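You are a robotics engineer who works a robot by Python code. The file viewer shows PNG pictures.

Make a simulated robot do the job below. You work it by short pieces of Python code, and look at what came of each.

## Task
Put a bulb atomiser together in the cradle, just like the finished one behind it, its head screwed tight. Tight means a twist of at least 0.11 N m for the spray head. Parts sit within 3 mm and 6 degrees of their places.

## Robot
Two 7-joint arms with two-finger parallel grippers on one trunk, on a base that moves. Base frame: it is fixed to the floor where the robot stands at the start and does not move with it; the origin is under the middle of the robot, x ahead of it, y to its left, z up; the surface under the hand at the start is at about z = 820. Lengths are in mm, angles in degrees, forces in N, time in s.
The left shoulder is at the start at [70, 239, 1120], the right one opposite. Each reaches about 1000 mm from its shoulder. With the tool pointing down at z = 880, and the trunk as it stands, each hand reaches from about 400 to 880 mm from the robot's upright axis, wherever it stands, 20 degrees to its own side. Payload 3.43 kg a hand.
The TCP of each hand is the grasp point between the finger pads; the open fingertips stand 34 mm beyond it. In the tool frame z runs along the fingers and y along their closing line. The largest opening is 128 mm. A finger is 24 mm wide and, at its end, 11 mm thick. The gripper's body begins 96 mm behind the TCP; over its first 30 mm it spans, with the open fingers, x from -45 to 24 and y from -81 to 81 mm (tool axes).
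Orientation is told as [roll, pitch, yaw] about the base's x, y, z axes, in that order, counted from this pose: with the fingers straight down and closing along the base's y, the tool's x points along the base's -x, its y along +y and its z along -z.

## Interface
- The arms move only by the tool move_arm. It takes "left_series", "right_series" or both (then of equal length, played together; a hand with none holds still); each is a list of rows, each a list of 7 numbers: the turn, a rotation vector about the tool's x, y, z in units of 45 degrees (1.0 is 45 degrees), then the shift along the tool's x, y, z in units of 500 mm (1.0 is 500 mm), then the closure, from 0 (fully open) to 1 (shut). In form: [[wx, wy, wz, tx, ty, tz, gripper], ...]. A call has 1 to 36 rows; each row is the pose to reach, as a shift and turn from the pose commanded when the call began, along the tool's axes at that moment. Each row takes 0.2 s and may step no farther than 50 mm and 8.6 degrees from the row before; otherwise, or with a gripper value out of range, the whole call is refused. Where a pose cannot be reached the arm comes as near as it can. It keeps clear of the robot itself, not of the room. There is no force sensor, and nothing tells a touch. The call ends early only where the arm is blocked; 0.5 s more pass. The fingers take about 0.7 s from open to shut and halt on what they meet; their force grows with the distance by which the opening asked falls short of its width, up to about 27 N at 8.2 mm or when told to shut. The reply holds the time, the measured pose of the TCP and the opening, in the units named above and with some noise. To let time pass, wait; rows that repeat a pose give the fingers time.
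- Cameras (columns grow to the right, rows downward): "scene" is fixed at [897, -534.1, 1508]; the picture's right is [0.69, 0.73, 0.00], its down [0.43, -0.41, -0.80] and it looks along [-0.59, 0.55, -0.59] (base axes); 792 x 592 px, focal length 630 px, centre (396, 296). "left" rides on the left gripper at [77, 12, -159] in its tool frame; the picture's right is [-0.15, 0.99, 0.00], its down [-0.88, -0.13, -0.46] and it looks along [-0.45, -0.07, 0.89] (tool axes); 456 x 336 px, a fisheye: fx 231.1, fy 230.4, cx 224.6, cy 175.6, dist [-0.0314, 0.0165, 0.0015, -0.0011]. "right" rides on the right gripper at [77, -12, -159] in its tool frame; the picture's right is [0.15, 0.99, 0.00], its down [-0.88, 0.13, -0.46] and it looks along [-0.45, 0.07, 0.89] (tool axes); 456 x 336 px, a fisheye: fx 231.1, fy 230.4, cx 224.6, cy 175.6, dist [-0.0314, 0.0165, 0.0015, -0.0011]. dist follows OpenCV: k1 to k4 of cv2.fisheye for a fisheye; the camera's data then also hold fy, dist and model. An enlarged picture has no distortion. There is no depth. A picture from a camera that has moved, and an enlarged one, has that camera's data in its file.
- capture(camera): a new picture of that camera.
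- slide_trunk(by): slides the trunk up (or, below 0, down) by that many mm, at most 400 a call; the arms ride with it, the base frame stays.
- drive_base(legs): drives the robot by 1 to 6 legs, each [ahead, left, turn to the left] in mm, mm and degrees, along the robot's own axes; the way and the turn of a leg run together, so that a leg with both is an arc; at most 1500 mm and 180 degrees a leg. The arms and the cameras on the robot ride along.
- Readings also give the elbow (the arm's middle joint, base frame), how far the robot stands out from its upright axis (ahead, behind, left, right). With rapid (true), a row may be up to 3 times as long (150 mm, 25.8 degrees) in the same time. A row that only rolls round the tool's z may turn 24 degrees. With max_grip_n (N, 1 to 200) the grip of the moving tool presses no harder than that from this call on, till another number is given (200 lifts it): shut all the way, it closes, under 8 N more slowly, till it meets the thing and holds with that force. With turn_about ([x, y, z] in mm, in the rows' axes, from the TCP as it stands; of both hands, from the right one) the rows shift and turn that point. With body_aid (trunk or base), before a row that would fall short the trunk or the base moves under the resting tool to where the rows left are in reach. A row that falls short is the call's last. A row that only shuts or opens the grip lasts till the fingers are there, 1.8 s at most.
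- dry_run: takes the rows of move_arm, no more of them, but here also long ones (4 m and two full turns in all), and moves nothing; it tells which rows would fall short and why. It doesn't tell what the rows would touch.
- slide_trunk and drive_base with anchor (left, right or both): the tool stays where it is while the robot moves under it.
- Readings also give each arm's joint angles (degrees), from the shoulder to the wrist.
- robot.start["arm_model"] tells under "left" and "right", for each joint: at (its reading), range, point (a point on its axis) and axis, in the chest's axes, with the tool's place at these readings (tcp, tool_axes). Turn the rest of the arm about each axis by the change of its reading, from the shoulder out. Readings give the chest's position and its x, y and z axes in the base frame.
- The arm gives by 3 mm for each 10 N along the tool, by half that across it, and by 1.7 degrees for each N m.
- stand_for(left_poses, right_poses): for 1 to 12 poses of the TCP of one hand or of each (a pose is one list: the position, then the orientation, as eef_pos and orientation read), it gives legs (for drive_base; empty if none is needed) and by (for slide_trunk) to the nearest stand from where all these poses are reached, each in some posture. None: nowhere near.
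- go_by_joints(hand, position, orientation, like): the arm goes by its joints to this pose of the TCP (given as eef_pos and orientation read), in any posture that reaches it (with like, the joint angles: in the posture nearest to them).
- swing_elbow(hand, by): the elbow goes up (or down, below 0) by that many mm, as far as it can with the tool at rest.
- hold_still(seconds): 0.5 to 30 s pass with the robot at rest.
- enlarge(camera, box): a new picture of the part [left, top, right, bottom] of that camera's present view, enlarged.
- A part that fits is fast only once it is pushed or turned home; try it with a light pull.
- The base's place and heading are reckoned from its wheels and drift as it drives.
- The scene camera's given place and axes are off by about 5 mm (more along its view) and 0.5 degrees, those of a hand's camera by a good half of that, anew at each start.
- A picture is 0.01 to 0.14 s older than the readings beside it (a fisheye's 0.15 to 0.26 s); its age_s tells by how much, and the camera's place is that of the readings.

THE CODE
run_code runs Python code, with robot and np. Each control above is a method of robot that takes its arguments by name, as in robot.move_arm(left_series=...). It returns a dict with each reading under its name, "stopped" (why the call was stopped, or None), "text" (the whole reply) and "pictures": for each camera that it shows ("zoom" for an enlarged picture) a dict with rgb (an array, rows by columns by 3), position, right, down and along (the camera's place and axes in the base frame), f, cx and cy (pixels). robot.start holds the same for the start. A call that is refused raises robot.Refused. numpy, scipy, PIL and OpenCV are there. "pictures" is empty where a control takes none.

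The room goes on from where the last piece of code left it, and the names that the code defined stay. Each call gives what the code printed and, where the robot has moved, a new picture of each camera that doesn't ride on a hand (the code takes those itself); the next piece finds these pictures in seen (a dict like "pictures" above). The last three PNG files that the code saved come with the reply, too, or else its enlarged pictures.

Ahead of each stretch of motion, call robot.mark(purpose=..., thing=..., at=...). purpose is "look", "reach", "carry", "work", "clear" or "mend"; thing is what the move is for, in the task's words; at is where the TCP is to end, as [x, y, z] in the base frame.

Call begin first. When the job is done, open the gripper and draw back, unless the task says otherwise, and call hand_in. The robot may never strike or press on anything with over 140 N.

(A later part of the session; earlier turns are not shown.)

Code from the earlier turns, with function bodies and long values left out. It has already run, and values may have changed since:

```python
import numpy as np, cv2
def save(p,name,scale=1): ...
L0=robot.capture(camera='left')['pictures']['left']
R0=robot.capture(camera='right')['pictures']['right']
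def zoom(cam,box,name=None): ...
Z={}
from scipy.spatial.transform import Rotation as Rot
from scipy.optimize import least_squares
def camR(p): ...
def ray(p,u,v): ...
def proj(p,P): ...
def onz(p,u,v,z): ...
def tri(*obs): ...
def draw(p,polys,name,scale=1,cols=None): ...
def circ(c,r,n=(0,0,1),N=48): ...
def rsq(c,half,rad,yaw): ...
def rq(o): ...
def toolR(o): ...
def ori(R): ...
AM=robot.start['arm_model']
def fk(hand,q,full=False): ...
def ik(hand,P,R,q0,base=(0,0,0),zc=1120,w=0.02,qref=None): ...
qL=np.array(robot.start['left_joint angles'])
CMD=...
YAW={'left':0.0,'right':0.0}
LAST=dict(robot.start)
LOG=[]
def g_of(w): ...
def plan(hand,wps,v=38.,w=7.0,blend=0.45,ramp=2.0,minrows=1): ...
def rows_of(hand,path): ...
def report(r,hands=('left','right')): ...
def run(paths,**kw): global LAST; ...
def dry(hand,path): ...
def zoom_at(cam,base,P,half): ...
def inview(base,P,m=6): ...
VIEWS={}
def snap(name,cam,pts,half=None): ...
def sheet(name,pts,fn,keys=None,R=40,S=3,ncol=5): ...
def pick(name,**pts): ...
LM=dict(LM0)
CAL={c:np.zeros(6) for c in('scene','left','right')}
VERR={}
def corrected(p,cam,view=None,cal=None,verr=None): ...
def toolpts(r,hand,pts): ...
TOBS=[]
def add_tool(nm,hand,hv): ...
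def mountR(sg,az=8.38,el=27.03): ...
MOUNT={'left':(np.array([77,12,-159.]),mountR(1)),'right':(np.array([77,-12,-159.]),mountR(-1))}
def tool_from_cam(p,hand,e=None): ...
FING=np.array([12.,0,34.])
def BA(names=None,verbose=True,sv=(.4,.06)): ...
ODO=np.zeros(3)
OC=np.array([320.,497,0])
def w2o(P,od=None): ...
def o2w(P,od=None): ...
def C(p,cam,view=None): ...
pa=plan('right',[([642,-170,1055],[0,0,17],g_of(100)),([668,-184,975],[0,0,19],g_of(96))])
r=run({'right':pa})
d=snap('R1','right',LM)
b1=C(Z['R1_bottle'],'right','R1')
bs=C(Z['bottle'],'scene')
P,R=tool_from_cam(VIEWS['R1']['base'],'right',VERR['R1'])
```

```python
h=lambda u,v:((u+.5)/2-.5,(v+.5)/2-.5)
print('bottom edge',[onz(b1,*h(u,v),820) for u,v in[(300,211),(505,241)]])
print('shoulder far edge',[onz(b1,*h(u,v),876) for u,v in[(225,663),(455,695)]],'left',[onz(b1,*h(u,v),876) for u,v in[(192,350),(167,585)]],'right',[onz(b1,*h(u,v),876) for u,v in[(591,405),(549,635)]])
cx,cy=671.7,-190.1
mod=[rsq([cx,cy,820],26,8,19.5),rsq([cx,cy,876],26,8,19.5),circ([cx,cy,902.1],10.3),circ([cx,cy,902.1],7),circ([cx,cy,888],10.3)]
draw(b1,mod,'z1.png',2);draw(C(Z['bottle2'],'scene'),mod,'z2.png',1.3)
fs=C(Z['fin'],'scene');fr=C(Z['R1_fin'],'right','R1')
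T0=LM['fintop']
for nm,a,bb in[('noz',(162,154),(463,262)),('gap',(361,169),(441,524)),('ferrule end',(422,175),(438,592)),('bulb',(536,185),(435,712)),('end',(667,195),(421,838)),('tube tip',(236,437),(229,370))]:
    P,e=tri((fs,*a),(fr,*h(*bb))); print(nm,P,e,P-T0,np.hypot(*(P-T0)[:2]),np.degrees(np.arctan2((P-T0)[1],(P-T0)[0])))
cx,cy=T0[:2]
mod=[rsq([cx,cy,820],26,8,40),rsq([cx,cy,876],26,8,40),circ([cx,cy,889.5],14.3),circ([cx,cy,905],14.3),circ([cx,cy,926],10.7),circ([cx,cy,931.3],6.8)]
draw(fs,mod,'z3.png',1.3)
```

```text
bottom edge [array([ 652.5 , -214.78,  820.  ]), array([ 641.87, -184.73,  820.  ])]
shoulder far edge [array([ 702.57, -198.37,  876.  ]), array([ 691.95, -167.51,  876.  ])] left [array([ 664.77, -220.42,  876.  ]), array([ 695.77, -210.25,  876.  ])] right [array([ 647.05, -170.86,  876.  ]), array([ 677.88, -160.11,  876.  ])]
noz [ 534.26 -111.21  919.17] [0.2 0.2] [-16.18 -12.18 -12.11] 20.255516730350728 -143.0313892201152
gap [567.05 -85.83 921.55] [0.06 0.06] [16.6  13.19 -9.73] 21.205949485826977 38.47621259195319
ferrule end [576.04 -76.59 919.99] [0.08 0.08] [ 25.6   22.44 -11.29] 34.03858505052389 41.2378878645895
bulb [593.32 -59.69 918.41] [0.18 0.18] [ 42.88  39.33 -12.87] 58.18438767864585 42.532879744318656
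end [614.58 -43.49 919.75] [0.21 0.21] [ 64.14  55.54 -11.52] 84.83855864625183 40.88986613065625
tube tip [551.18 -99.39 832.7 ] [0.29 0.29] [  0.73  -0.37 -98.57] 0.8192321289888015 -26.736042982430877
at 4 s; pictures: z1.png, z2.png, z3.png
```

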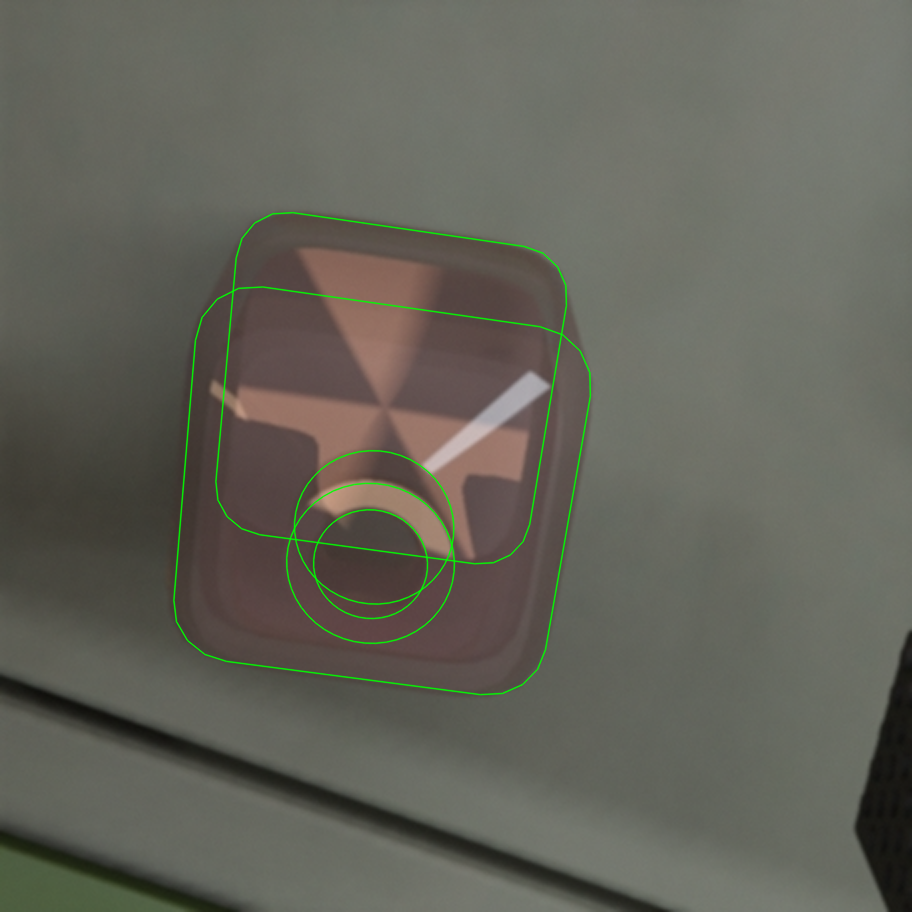

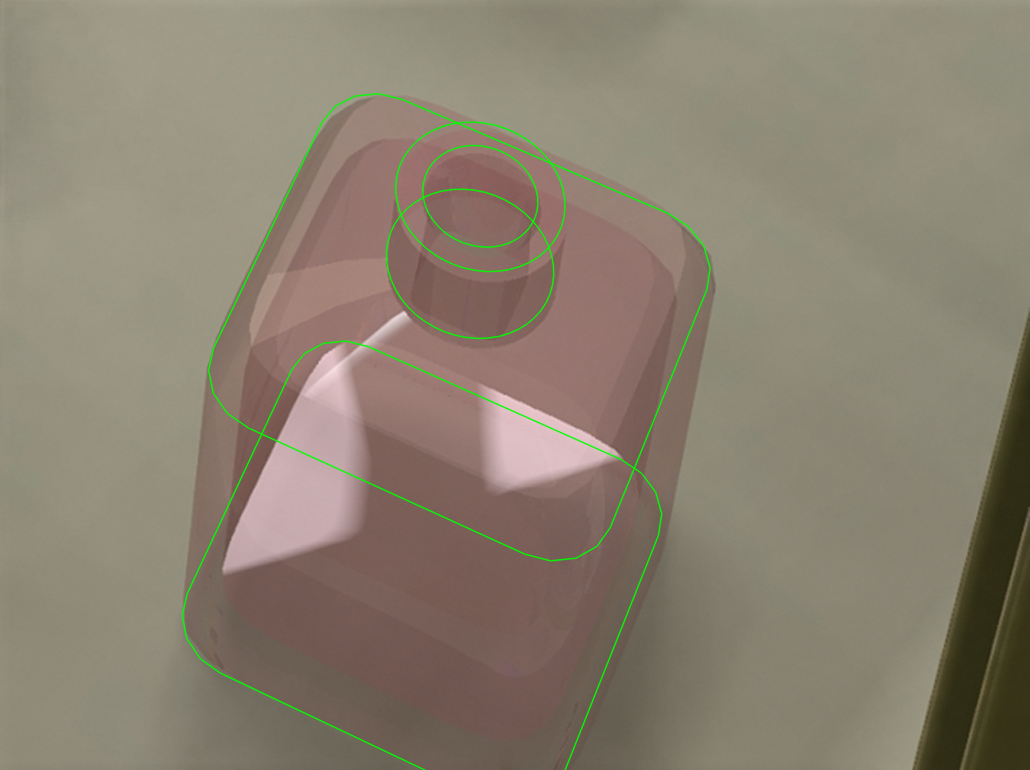

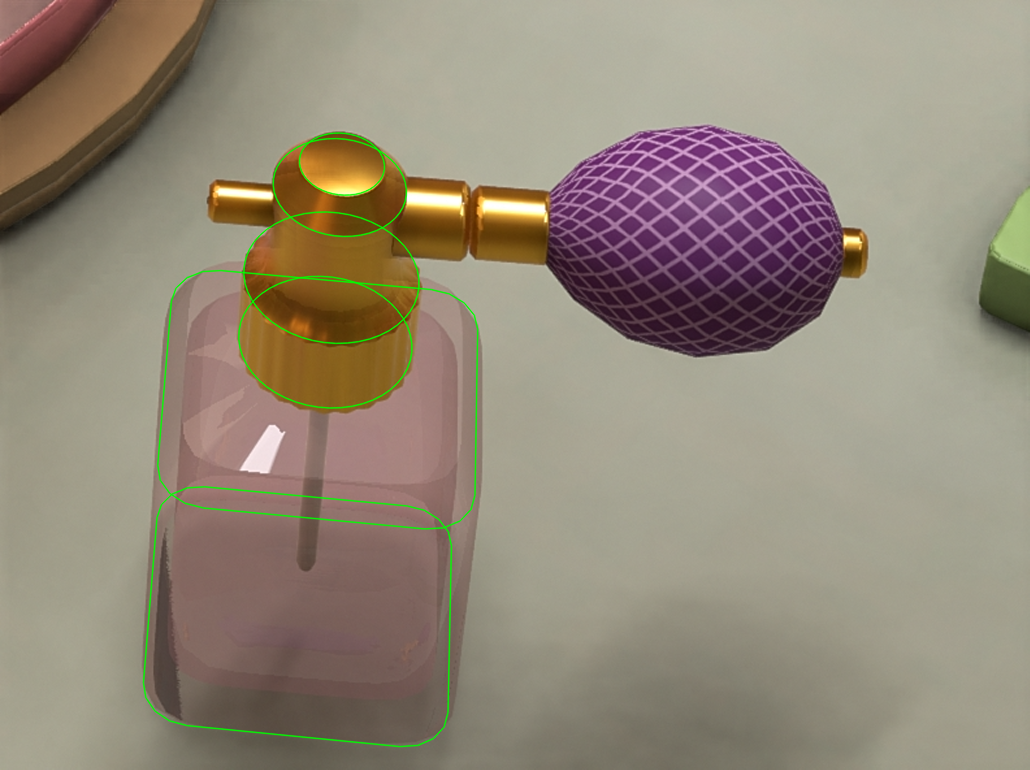

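```python
print(tri((b1,*h(369,562)),(C(Z['bottle2'],'scene'),372,156.5)))
cs,ls=C(Z['cradle'],'scene'),C(Z['L_cradle'],'left','L0')
print('wall top',tri((cs,247,171),(ls,113,206)),tri((cs,550,160),(ls,297,334)),tri((cs,353,90),(ls,275,158)),'floor corner',tri((cs,354,177),(ls,248,198)))
print('plate',tri((cs,173,259),(ls,65,198)), tri((cs,431,360),(ls,112,402)), tri((cs,593,219),(ls,328,343)))
robot.mark(purpose='reach',thing='bottle',at=[672,-190,890])
pa=plan('right',[([672.3,-189.6,940],[0,0,19],g_of(84)),([672.3,-189.6,890],[0,0,19],g_of(72))],v=30)
pa=np.r_[pa,[np.r_[pa[-1,:6],1.0]]]
r=run({'right':pa})
d=snap('R2','right',{}); P,R=tool_from_cam(d['base'],'right'); print(P,ori(R))
Z['R2_bottle']=zoom_at('right',d['base'],[671,-190,870],70); save(Z['R2_bottle'],'z2.png',2)
Z['S2']=zoom('scene',[400,480,550,592],'z3.png')
```

```text
(array([ 672.12, -189.97,  900.6 ]), array([0.23, 0.23]))
wall top (array([286.86, 453.71, 854.59]), array([0.08, 0.08])) (array([353.64, 536.44, 854.78]), array([0.25, 0.25])) (array([279.03, 528.2 , 854.83]), array([0.36, 0.36])) floor corner (array([290.38, 520.27, 827.22]), array([0.48, 0.48]))
plate (array([277.26, 431.51, 824.2 ]), array([0.01, 0.01])) (array([375.26, 441.45, 824.98]), array([0.16, 0.16])) (array([362.7 , 559.47, 825.75]), array([0.32, 0.32]))
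t 6.3 stopped None
  right [670.0, -190.1, 894.6] [0.0, 0.1, 19.1] w 0.2 q [92.1, 33.2, -91.2, 87.9, -88.4, 89.9, -144.4] | off [-2.3 -0.5  4.6] [-0.03  0.09  0.1 ]
[ 670.66 -189.93  892.49] [-0.11 -0.01 19.11]
at 6 s; pictures: scene, z2.png, z3.png
```

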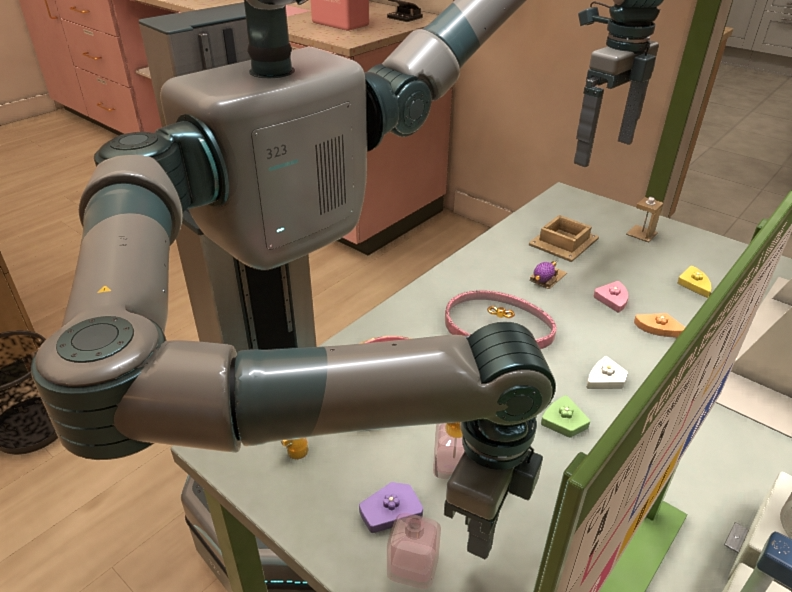

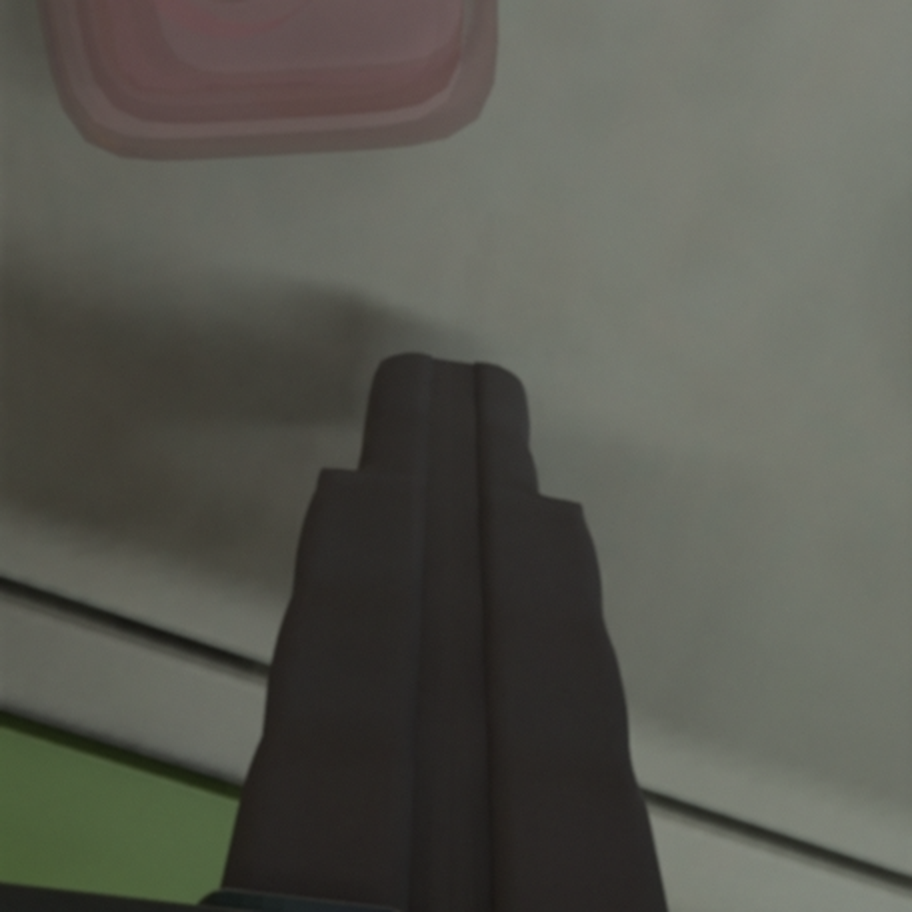

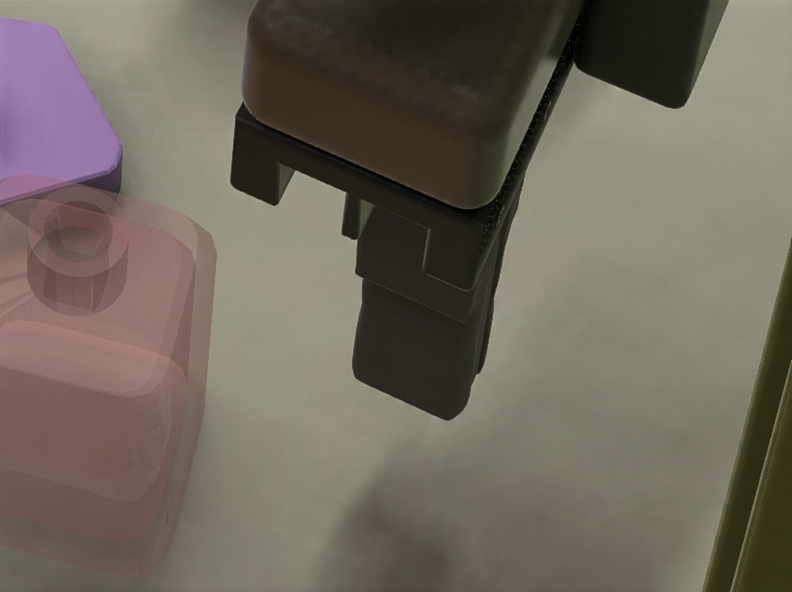

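```python
d=snap('R2','right',LM); save(d['base'],'z1.png',2)
s=snap('S2','scene',{'purple':LM['purple'],'fintop':LM['fintop']})
Z['S2b']=zoom('scene',[350,493,482,592],'z3.png')
Z['R2_bottle']=zoom_at('right',d['base'],[620,-240,865],55); save(Z['R2_bottle'],'z2.png',2)
print(onz(C(Z['S2'],'scene'),78,228,900.6))
```

```text
[ 616.22 -240.55  900.6 ]
at 6 s; pictures: z1.png, z3.png, z2.png
```

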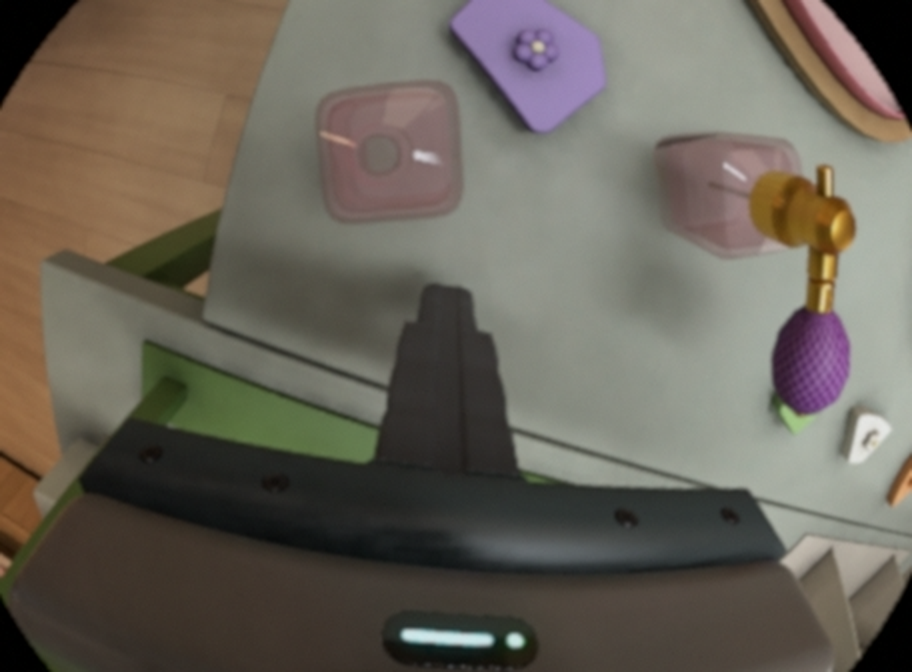

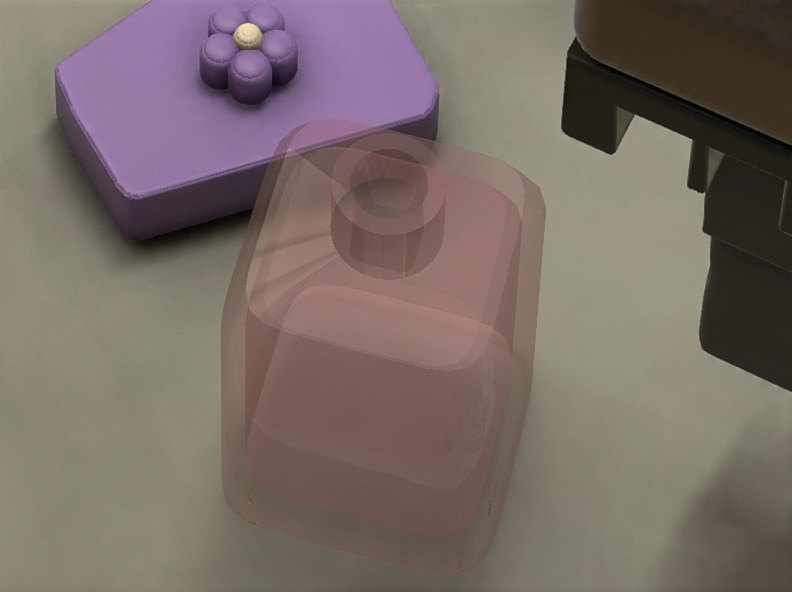

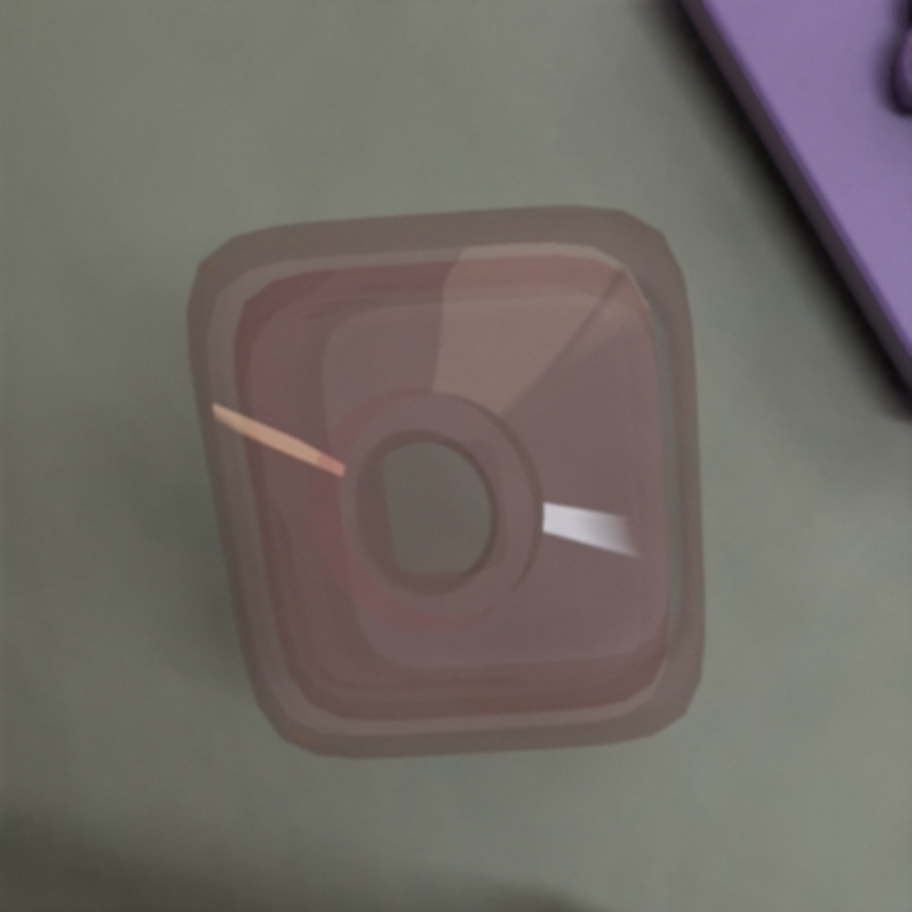

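```python
sheet('R2',LM,'z3.png',R=80,S=1,keys=['purple','green','white','fintop'],ncol=4)
b2=C(Z['R2_bottle'],'right'); s2=C(Z['S2b'],'scene')
print('purple px',proj(C(Z['S2b'],'scene'),LM['purple']))
print(tri((b2,*h(422,514)),(s2,388.5,185)))
for e in ([(280,227),(575,206)],[(189,330),(248,670)],[(335,758),(610,745)],[(692,315),(706,640)]):
    a,bb=[onz(b2,*h(u,v),875) for u,v in e]; print(a,bb,np.degrees(np.arctan2(*(bb-a)[1::-1]))%90)
cx,cy=616.2,-240.5
mod=[rsq([cx,cy,820],26.5,8,29),rsq([cx,cy,875],26.5,8,29),circ([cx,cy,900.6],10.3),circ([cx,cy,900.6],7),circ([cx,cy,886.6],10.3)]
draw(b2,mod,'z1.png',2);draw(s2,mod,'z2.png',1.3)
```

```text
purple px [247.06  34.69]
(array([ 617.42, -241.11,  900.82]), array([0.48, 0.48]))
[ 602.64 -267.29  875.  ] [ 587.05 -241.32  875.  ] 30.986478502969433
[ 615.65 -272.54  875.  ] [ 645.04 -255.21  875.  ] 30.515472224462247
[ 649.7  -242.54  875.  ] [ 633.14 -214.16  875.  ] 30.255426399828167
[ 589.94 -226.27  875.  ] [ 617.51 -209.66  875.  ] 31.067902885563544
at 6 s; pictures: z3.png, z1.png, z2.png
```

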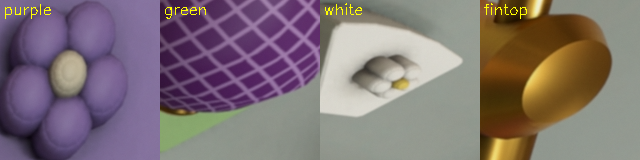

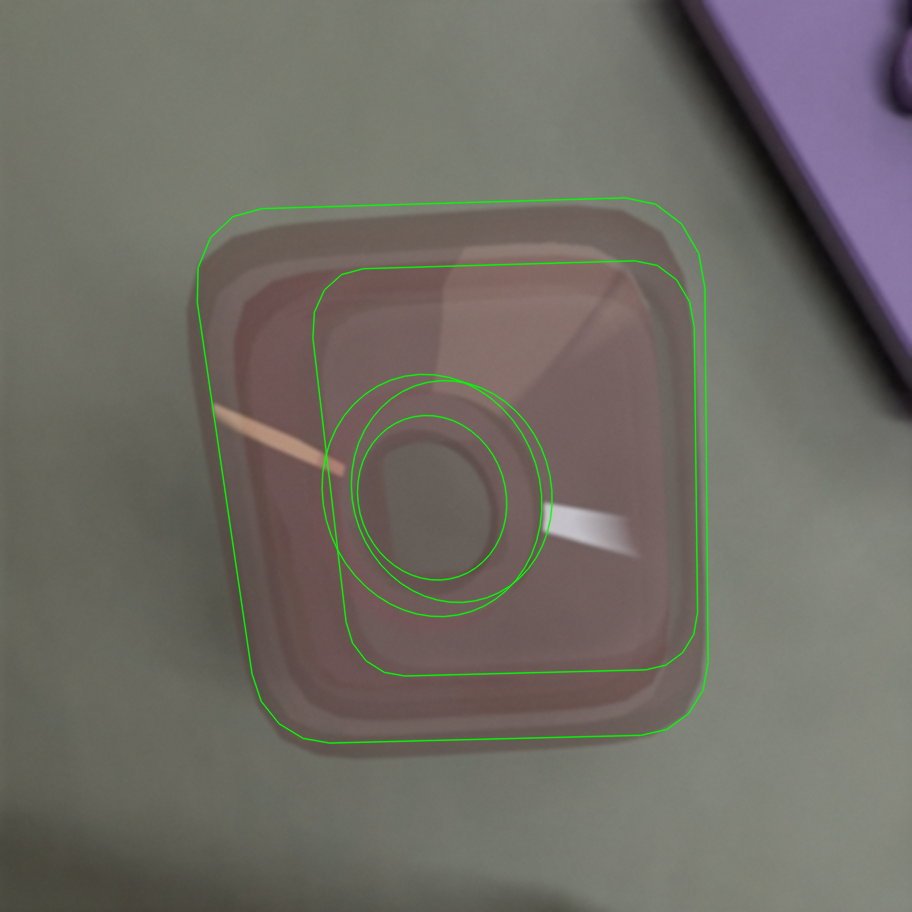

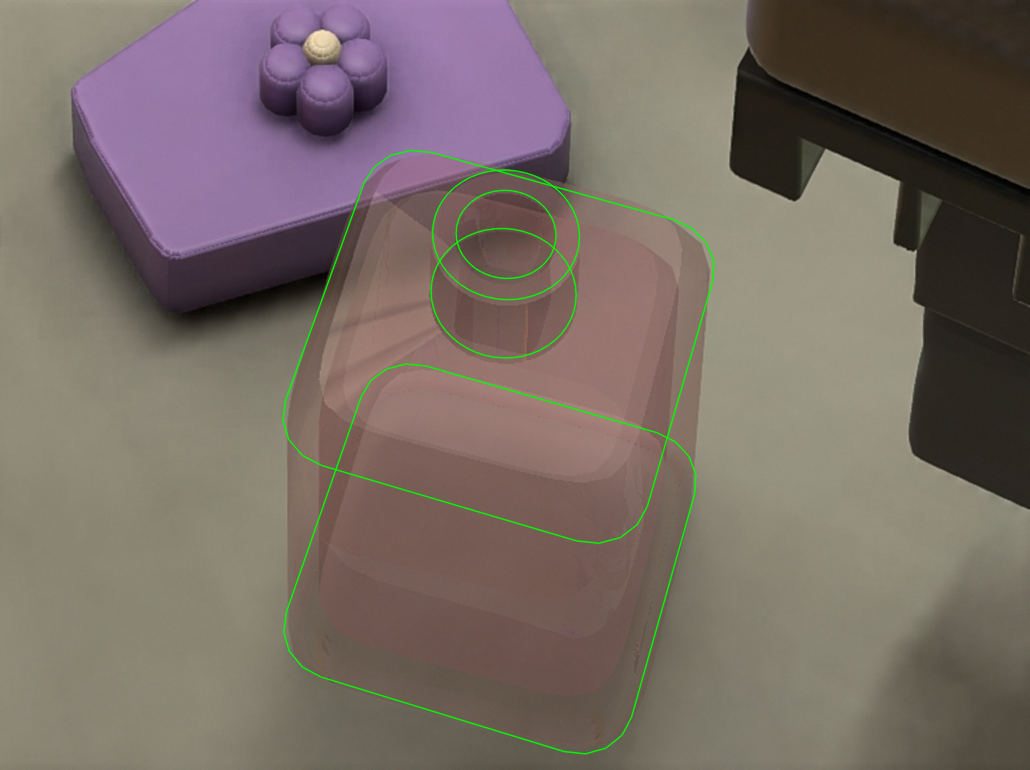

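```python
pick('R2',purple=(69,73),white=(401,84),fintop=(564,86))
yb=30.7; ub=np.array([np.cos(np.radians(yb)),np.sin(np.radians(yb)),0]); B=np.array([617.6,-240.6,887.5])
robot.mark(purpose='mend',thing='bottle',at=B.tolist())
pa=plan('right',[(B+62*ub,[0,0,yb],g_of(96)),(B+30*ub,[0,0,yb],g_of(96)),(B,[0,0,yb],g_of(84))],v=12,w=4,blend=0.3)
pa[:5,6]=g_of(96)
print(pa); dry('right',pa)
```

```text
[[ 672.18 -191.21  889.79    0.      0.     19.97    0.25]
 [ 671.84 -196.04  889.17    0.      0.     22.89    0.25]
 [ 671.38 -202.47  888.34    0.      0.     26.79    0.25]
 [ 667.5  -210.34  887.59    0.      0.     30.3     0.25]
 [ 657.76 -216.75  887.5     0.      0.     30.7     0.25]
 [ 647.72 -222.71  887.5     0.      0.     30.7     0.25]
 [ 637.68 -228.68  887.5     0.      0.     30.7     0.27]
 [ 627.64 -234.64  887.5     0.      0.     30.7     0.31]
 [ 620.11 -239.11  887.5     0.      0.     30.7     0.33]
 [ 617.6  -240.6   887.5     0.      0.     30.7     0.34]]
10 rows: every row is in reach
at 6 s; pictures: scene
```

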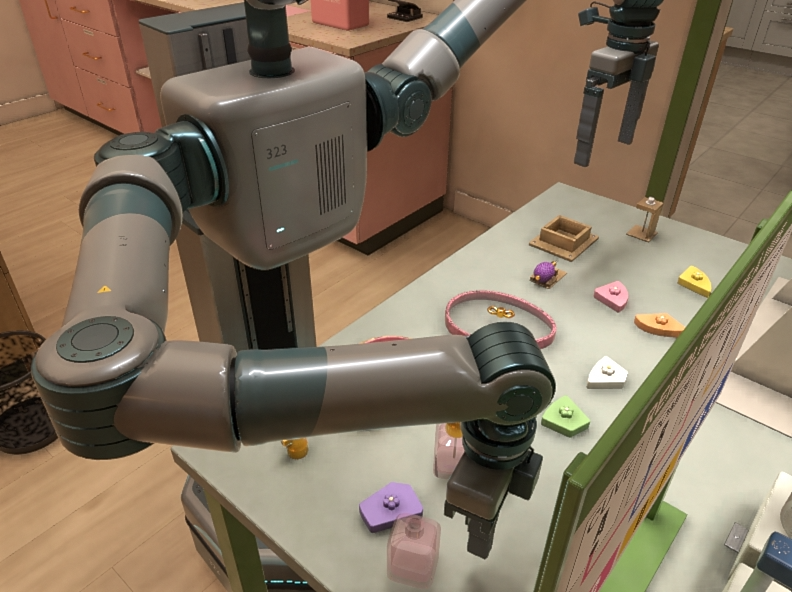

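```python
r=run({'right':pa})
d=snap('R3','right',LM); P,R=tool_from_cam(d['base'],'right'); print(P,ori(R))
Z['R3_bottle']=zoom_at('right',d['base'],[617,-240,870],85); save(Z['R3_bottle'],'z2.png',2)
Z['S3']=zoom('scene',[340,480,490,592],'z3.png')
```

```text
t 9.2 stopped None
  right [616.9, -242.2, 890.8] [-0.2, 0.2, 30.5] w 84.2 q [91.4, 43.1, -91.4, 100.9, -89.3, 89.5, -152.8] | off [-0.7 -1.6  3.3] [-0.27  0.07 -0.2 ]
[ 614.9  -241.73  889.89] [-0.21  0.13 30.42]
at 9 s; pictures: scene, z2.png, z3.png
```

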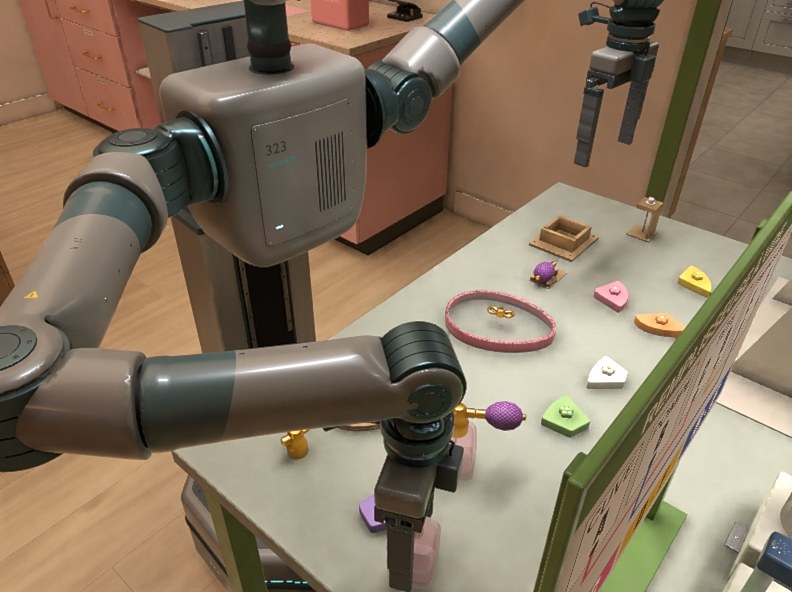

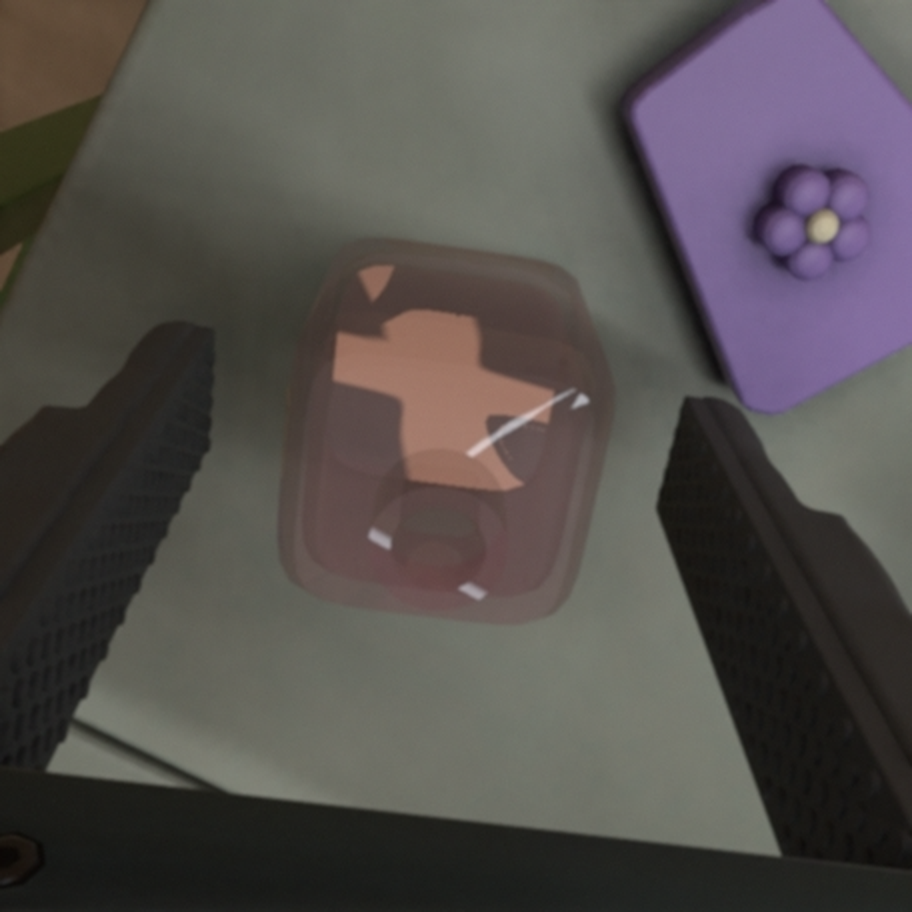

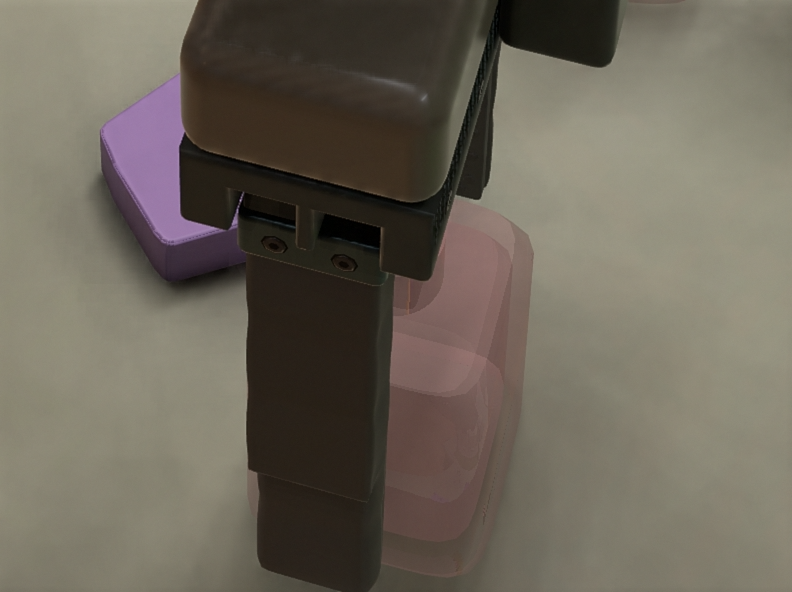

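```python
def cur(hand):
    o=ori(CMD[hand][1]); o[2]+=360*np.round((YAW[hand]-o[2])/360); return np.r_[CMD[hand][0],o,CMD[hand][2]]
def grip(hand,g,n=1,**kw):
    x=cur(hand); x[6]=g; return run({hand:np.array([x]*n)},**kw)
r=grip('right',1.0,max_grip_n=18)
d=snap('R4','right',LM); P,R=tool_from_cam(d['base'],'right'); print(P,ori(R))
Z['R4_bottle']=zoom_at('right',d['base'],[617,-240,870],65); save(Z['R4_bottle'],'z2.png',2)
Z['S4']=zoom('scene',[340,480,490,592],'z3.png')
```

```text
t 10.8 stopped None
  right [617.2, -242.5, 890.7] [-0.1, 0.2, 30.5] w 53.8 q [91.3, 43.2, -91.3, 100.7, -89.3, 89.5, -153.0] | off [-0.4 -1.9  3.2] [-0.19  0.12 -0.2 ]
[ 615.9  -242.51  889.41] [-0.12  0.05 30.52]
at 11 s; pictures: scene, z2.png, z3.png
```

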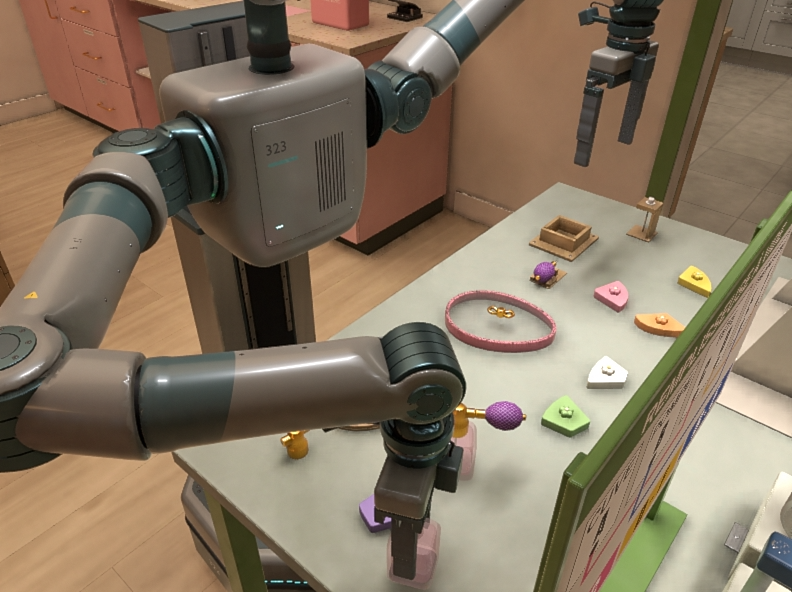

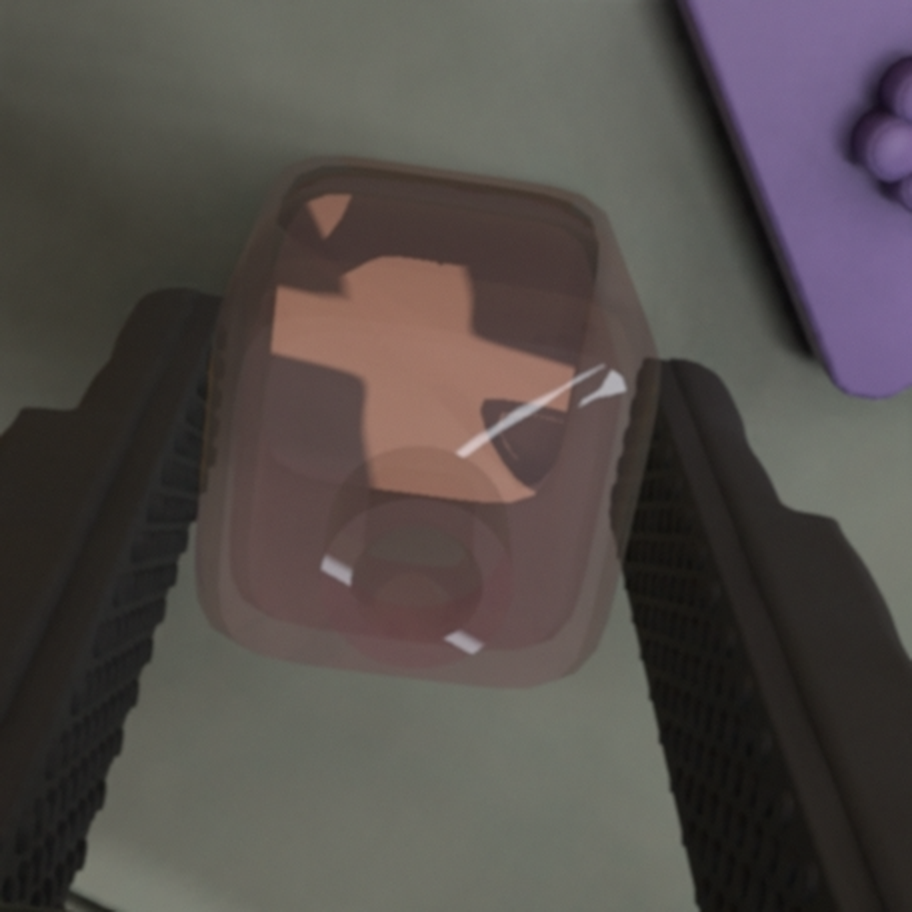

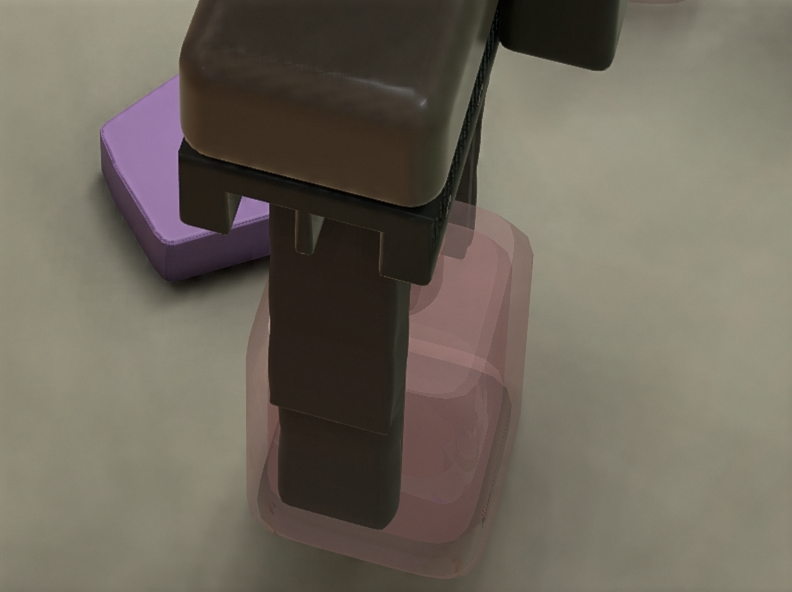

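```python
def ikm(hand,P,R,q0,base):
    Rb=Rot.from_euler('z',base[2],degrees=True)
    Pc=Rb.inv().apply(np.array(P,float)-[base[0],base[1],0])-[3,1,1120]; Rc=(Rb.inv()*R).as_matrix()
    rg=np.array(AM[hand]['range'])
    def f(q):
        p,r=fk(hand,q); m=np.minimum(q-rg[:,0],rg[:,1]-q)[:6]
        return np.r_[p-Pc,200*Rot.from_matrix(r@Rc.T).as_rotvec(),0.002*(q-q0),0.05*np.maximum(0,20-m)]
    s=least_squares(f,np.clip(q0,rg[:,0]+1e-3,rg[:,1]-1e-3),bounds=(rg[:,0],rg[:,1]))
    return s.x,np.linalg.norm(s.fun[:6]),np.min(np.minimum(s.x-rg[:,0],rg[:,1]-s.x)[:6])
for base in [(-100,290,0),(-130,290,0),(-130,330,0),(-160,300,0),(-120,260,0)]:
    print(base)
    for nm,hh,P,y in [('cradle','right',[320,495,900],6),('cradle hi','right',[320,495,1000],6),('insL','right',[312,575,950],-84),('insN','right',[240,487,950],6),('insF','right',[400,503,950],6),('head','right',[388,-240,860],-97),('bulb','right',[376,343,865],-84),('Lcr','left',[320,495,945],6),('Lcrhi','left',[320,495,1030],6),('tube','left',[414,645,930],6)]:
        q,e,m=ikm(hh,P,toolR([0,0,y]),np.array([100,0,-95,95,-80,80,-60.]) if hh=='right' else qL,base)
        print('  ',nm,np.round(q),round(e,1),round(m))
```

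```text
(-100, 290, 0)
   cradle [ 93. -11. -90.  96. -87.  89. -80.] 0.0 12
   cradle hi [108. -11. -90.  93. -72.  86. -83.] 0.0 12
   insL [101. -22. -90.  80. -79.  88.   6.] 0.0 1
   insN [103. -13. -90. 106. -78.  84. -68.] 0.0 10
   insF [ 99. -11. -90.  81. -81.  90. -94.] 0.0 12
   head [  97.   80. -102.  108.  -90.   85.  -55.] 0.0 30
   bulb [  99.    9. -103.  109.  -86.   76.    3.] 0.0 32
   Lcr [-52. 138.  54. 136. 105. -65.  88.] 0.0 8
   Lcrhi [-48. 135.  66. 132. 116. -77.  83.] 0.0 12
   tube [-46. 127.  37. 117. 107. -66.  55.] 0.0 20
(-130, 290, 0)
   cradle [ 92. -10. -90.  91. -87.  89. -85.] 0.0 13
   cradle hi [107. -10. -90.  89. -73.  88. -88.] 0.0 13
   insL [100. -21. -90.  76. -80.  89.   1.] 0.0 2
   insN [102. -11. -90. 103. -79.  85. -73.] 0.0 12
   insF [ 98. -12. -90.  75. -82.  90. -99.] 0.0 11
   head [  97.   76. -103.  103.  -90.   84.  -57.] 0.0 31
   bulb [  98.    9. -103.  104.  -85.   77.   -2.] 0.0 32
   Lcr [-53. 139.  53. 131. 106. -65.  83.] 0.0 8
   Lcrhi [-49. 136.  64. 127. 116. -77.  79.] 0.0 11
   tube [-48. 130.  38. 112. 109. -65.  51.] 0.0 17
(-130, 330, 0)
   cradle [ 93.  -5. -91.  98. -87.  88. -83.] 0.0 18
   cradle hi [106.  -5. -90.  95. -74.  88. -86.] 0.0 18
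   insL [100. -16. -90.  84. -80.  88.   4.] 0.0 7
   insN [102.  -6. -90. 109. -79.  85. -71.] 0.0 17
   insF [ 98.  -6. -90.  82. -82.  90. -98.] 0.0 17
   head [  97.   78. -103.   98.  -89.   84.  -63.] 0.0 31
   bulb [  98.   14. -103.  109.  -86.   77.   -3.] 0.0 35
   Lcr [-55. 144.  57. 130. 106. -65.  88.] 0.0 3
   Lcrhi [-51. 142.  67. 126. 117. -75.  84.] 0.0 5
   tube [-51. 133.  41. 113. 109. -65.  57.] 0.0 14
(-160, 300, 0)
   cradle [ 92.  -9. -90.  88. -87.  89. -89.] 0.0 14
   cradle hi [105.  -9. -90.  85. -74.  89. -92.] 0.0 14
   insL [ 99. -20. -90.  73. -81.  89.  -3.] 0.0 3
   insN [101.  -9. -90. 100. -79.  86. -77.] 0.0 14
   insF [  98.  -11.  -90.   71.  -82.   91. -104.] 0.0 12
   head [  98.   73. -104.   96.  -88.   84.  -60.] 0.0 31
   bulb [  98.   10. -104.  100.  -84.   77.   -8.] 0.0 33
   Lcr [-54. 141.  54. 125. 107. -65.  80.] 0.0 6
   Lcrhi [-50. 139.  63. 122. 116. -77.  77.] 0.0 8
   tube [-51. 133.  40. 106. 111. -65.  49.] 0.0 14
(-120, 260, 0)
   cradle [ 92. -15. -90.  87. -87.  89. -84.] 0.0 8
   cradle hi [107. -14. -90.  84. -73.  88. -88.] 0.0 9
   insL [100. -23. -90.  75. -80.  86.   2.] 12.9 0
   insN [103. -16. -90.  98. -78.  85. -73.] 0.0 7
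   insF [ 98. -16. -90.  71. -82.  90. -99.] 0.0 7
   head [  97.   76. -103.  108.  -90.   84.  -51.] 0.0 31
   bulb [  98.    5. -103.  102.  -84.   76.   -0.] 0.0 28
   Lcr [-50. 134.  50. 133. 105. -66.  81.] 0.0 11
   Lcrhi [-47. 131.  63. 129. 116. -79.  77.] 0.0 15
   tube [-45. 127.  34. 112. 109. -66.  48.] 0.0 20
at 11 s; pictures: none, as the robot has not moved
```

```python
robot.mark(purpose='carry',thing='bottle',at=[320,495,897])
pa=plan('right',[([612,-235,1055],[0,0,29],1),([480,70,1050],[0,0,11],1),([430,195,990],[0,0,6],1)],v=34,blend=0.45,ramp=2.5)
print(pa[:,:3].round()); dry('right',pa)
r=run({'right':pa})
d=snap('R5','right',LM); P,R=tool_from_cam(d['base'],'right'); print(P,ori(R))
Z['R5_bottle']=zoom_at('right',d['base'],P+[0,0,-20],65); save(Z['R5_bottle'],'z2.png',2)
sheet('R5',LM,'z3.png',R=60,S=2)
```

```text
[[ 617. -240.  894.]
 [ 617. -240.  914.]
 [ 616. -239.  947.]
 [ 614. -237.  980.]
 [ 611. -232. 1013.]
 [ 603. -214. 1039.]
 [ 591. -187. 1052.]
 [ 578. -156. 1054.]
 [ 565. -126. 1053.]
 [ 552.  -95. 1053.]
 [ 538.  -65. 1052.]
 [ 525.  -34. 1052.]
 [ 512.   -4. 1051.]
 [ 499.   27. 1050.]
 [ 486.   57. 1046.]
 [ 473.   87. 1039.]
 [ 462.  116. 1028.]
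 [ 450.  144. 1014.]
 [ 439.  172. 1001.]
 [ 432.  189.  993.]
 [ 430.  195.  990.]]
21 rows: every row is in reach
t 15.5 stopped None
  right [428.4, 194.8, 992.6] [-0.2, 0.0, 6.2] w 53.8 q [106.7, -8.7, -89.5, 95.0, -73.9, 86.8, -83.0] | off [-1.6 -0.2  2.6] [-0.2  -0.02  0.2 ]
[429.09 194.62 991.99] [-0.23 -0.02  6.2 ]
at 16 s; pictures: scene, z2.png, z3.png
```

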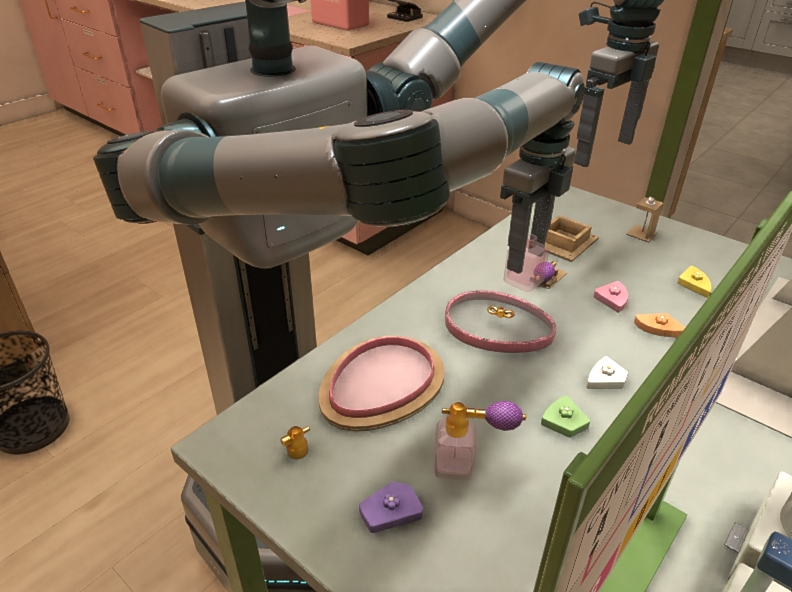

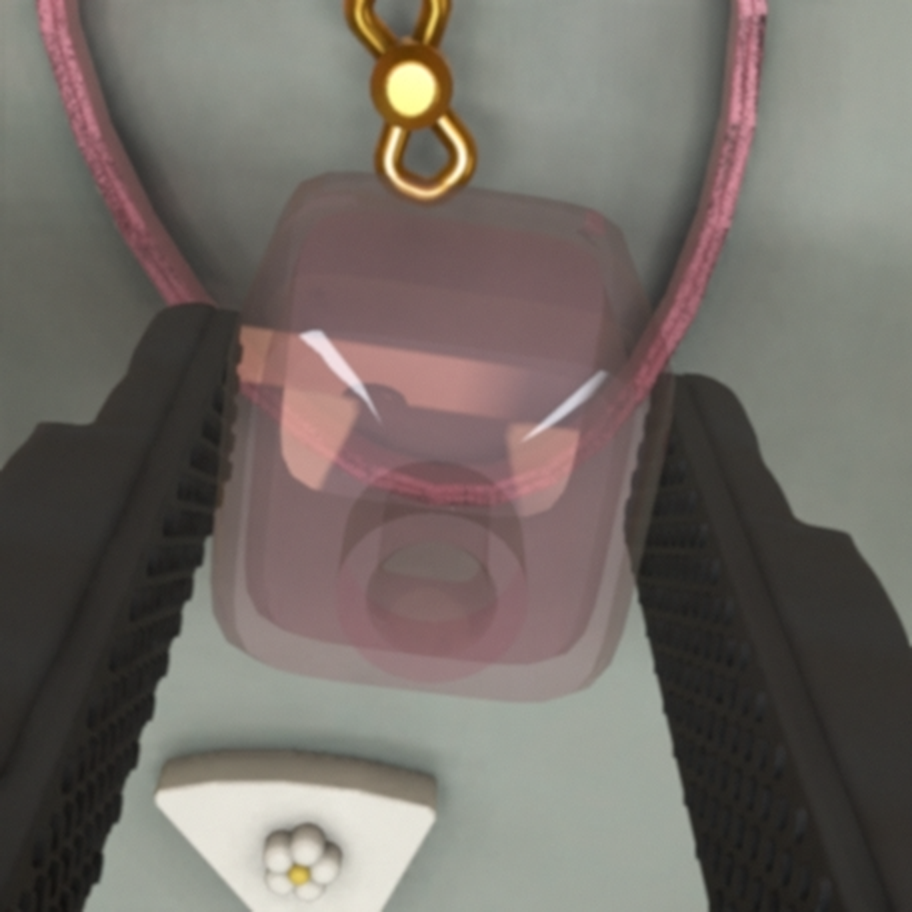

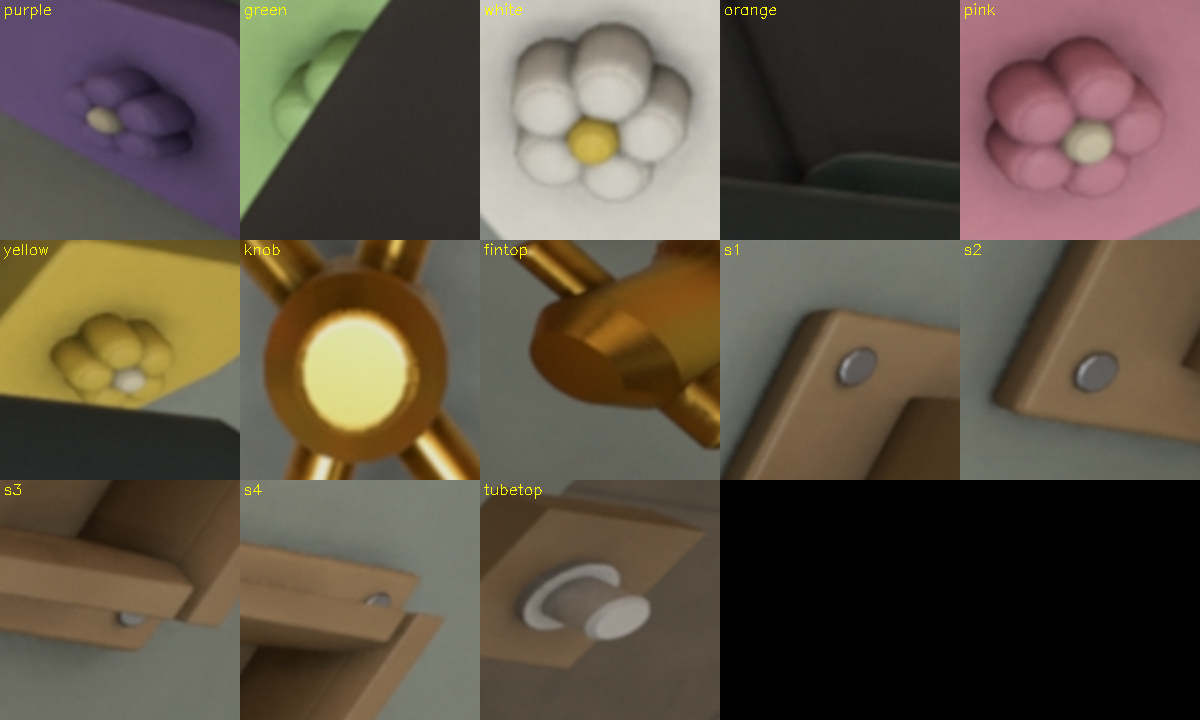

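```python
pick('R5',purple=(103,120),white=(593,143),pink=(1088,143),yellow=(129,381),knob=(355,373),fintop=(577,367),s1=(858,367),s2=(1096,371),tubetop=(619,618))
before=np.array(LAST['robot x, y, heading']); print(before,[l_['robot x, y, heading'] for l_ in LOG])
robot.mark(purpose='carry',thing='bottle',at=[320,495,990])
r=robot.drive_base(legs=[[-110,300,0]]); LAST=r; print(r['text'])
```

```text
[ 0.9  0.4 -0. ] [[0.9, 0.4, -0.0], [0.9, 0.4, -0.0], [0.9, 0.4, -0.0], [0.9, 0.4, -0.0], [0.9, 0.4, -0.0]]
clock: 18.4
left_eef_pos: [295.9, 725.2, 1098.6]
left_orientation: [0.0, 0.1, -0.2]
left_width: 128.0
left_joint angles: [-2.1, 120.7, 17.5, 122.0, 123.5, -85.3, 36.1]
left_elbow: [2.8, 900.1, 1348.4]
right_eef_pos: [321.3, 488.9, 991.8]
right_orientation: [-0.2, 0.0, 6.0]
right_width: 53.8
right_joint angles: [106.7, -8.7, -89.5, 95.0, -73.9, 86.7, -83.0]
right_elbow: [361.6, 153.1, 1240.9]
trunk travel left (down, up): [-600.0, 340.0]
robot x, y, heading: [-103.5, 301.0, -0.3]
stands out: [549.0, 299.0, 694.0, 305.0]
chest position: [-104.5, 299.8, 1119.5]
chest axes: [[1.0, -0.0046, -0.0033], [0.0046, 1.0, -0.0021], [0.0033, 0.0021, 1.0]]
at 18 s; pictures: scene
```

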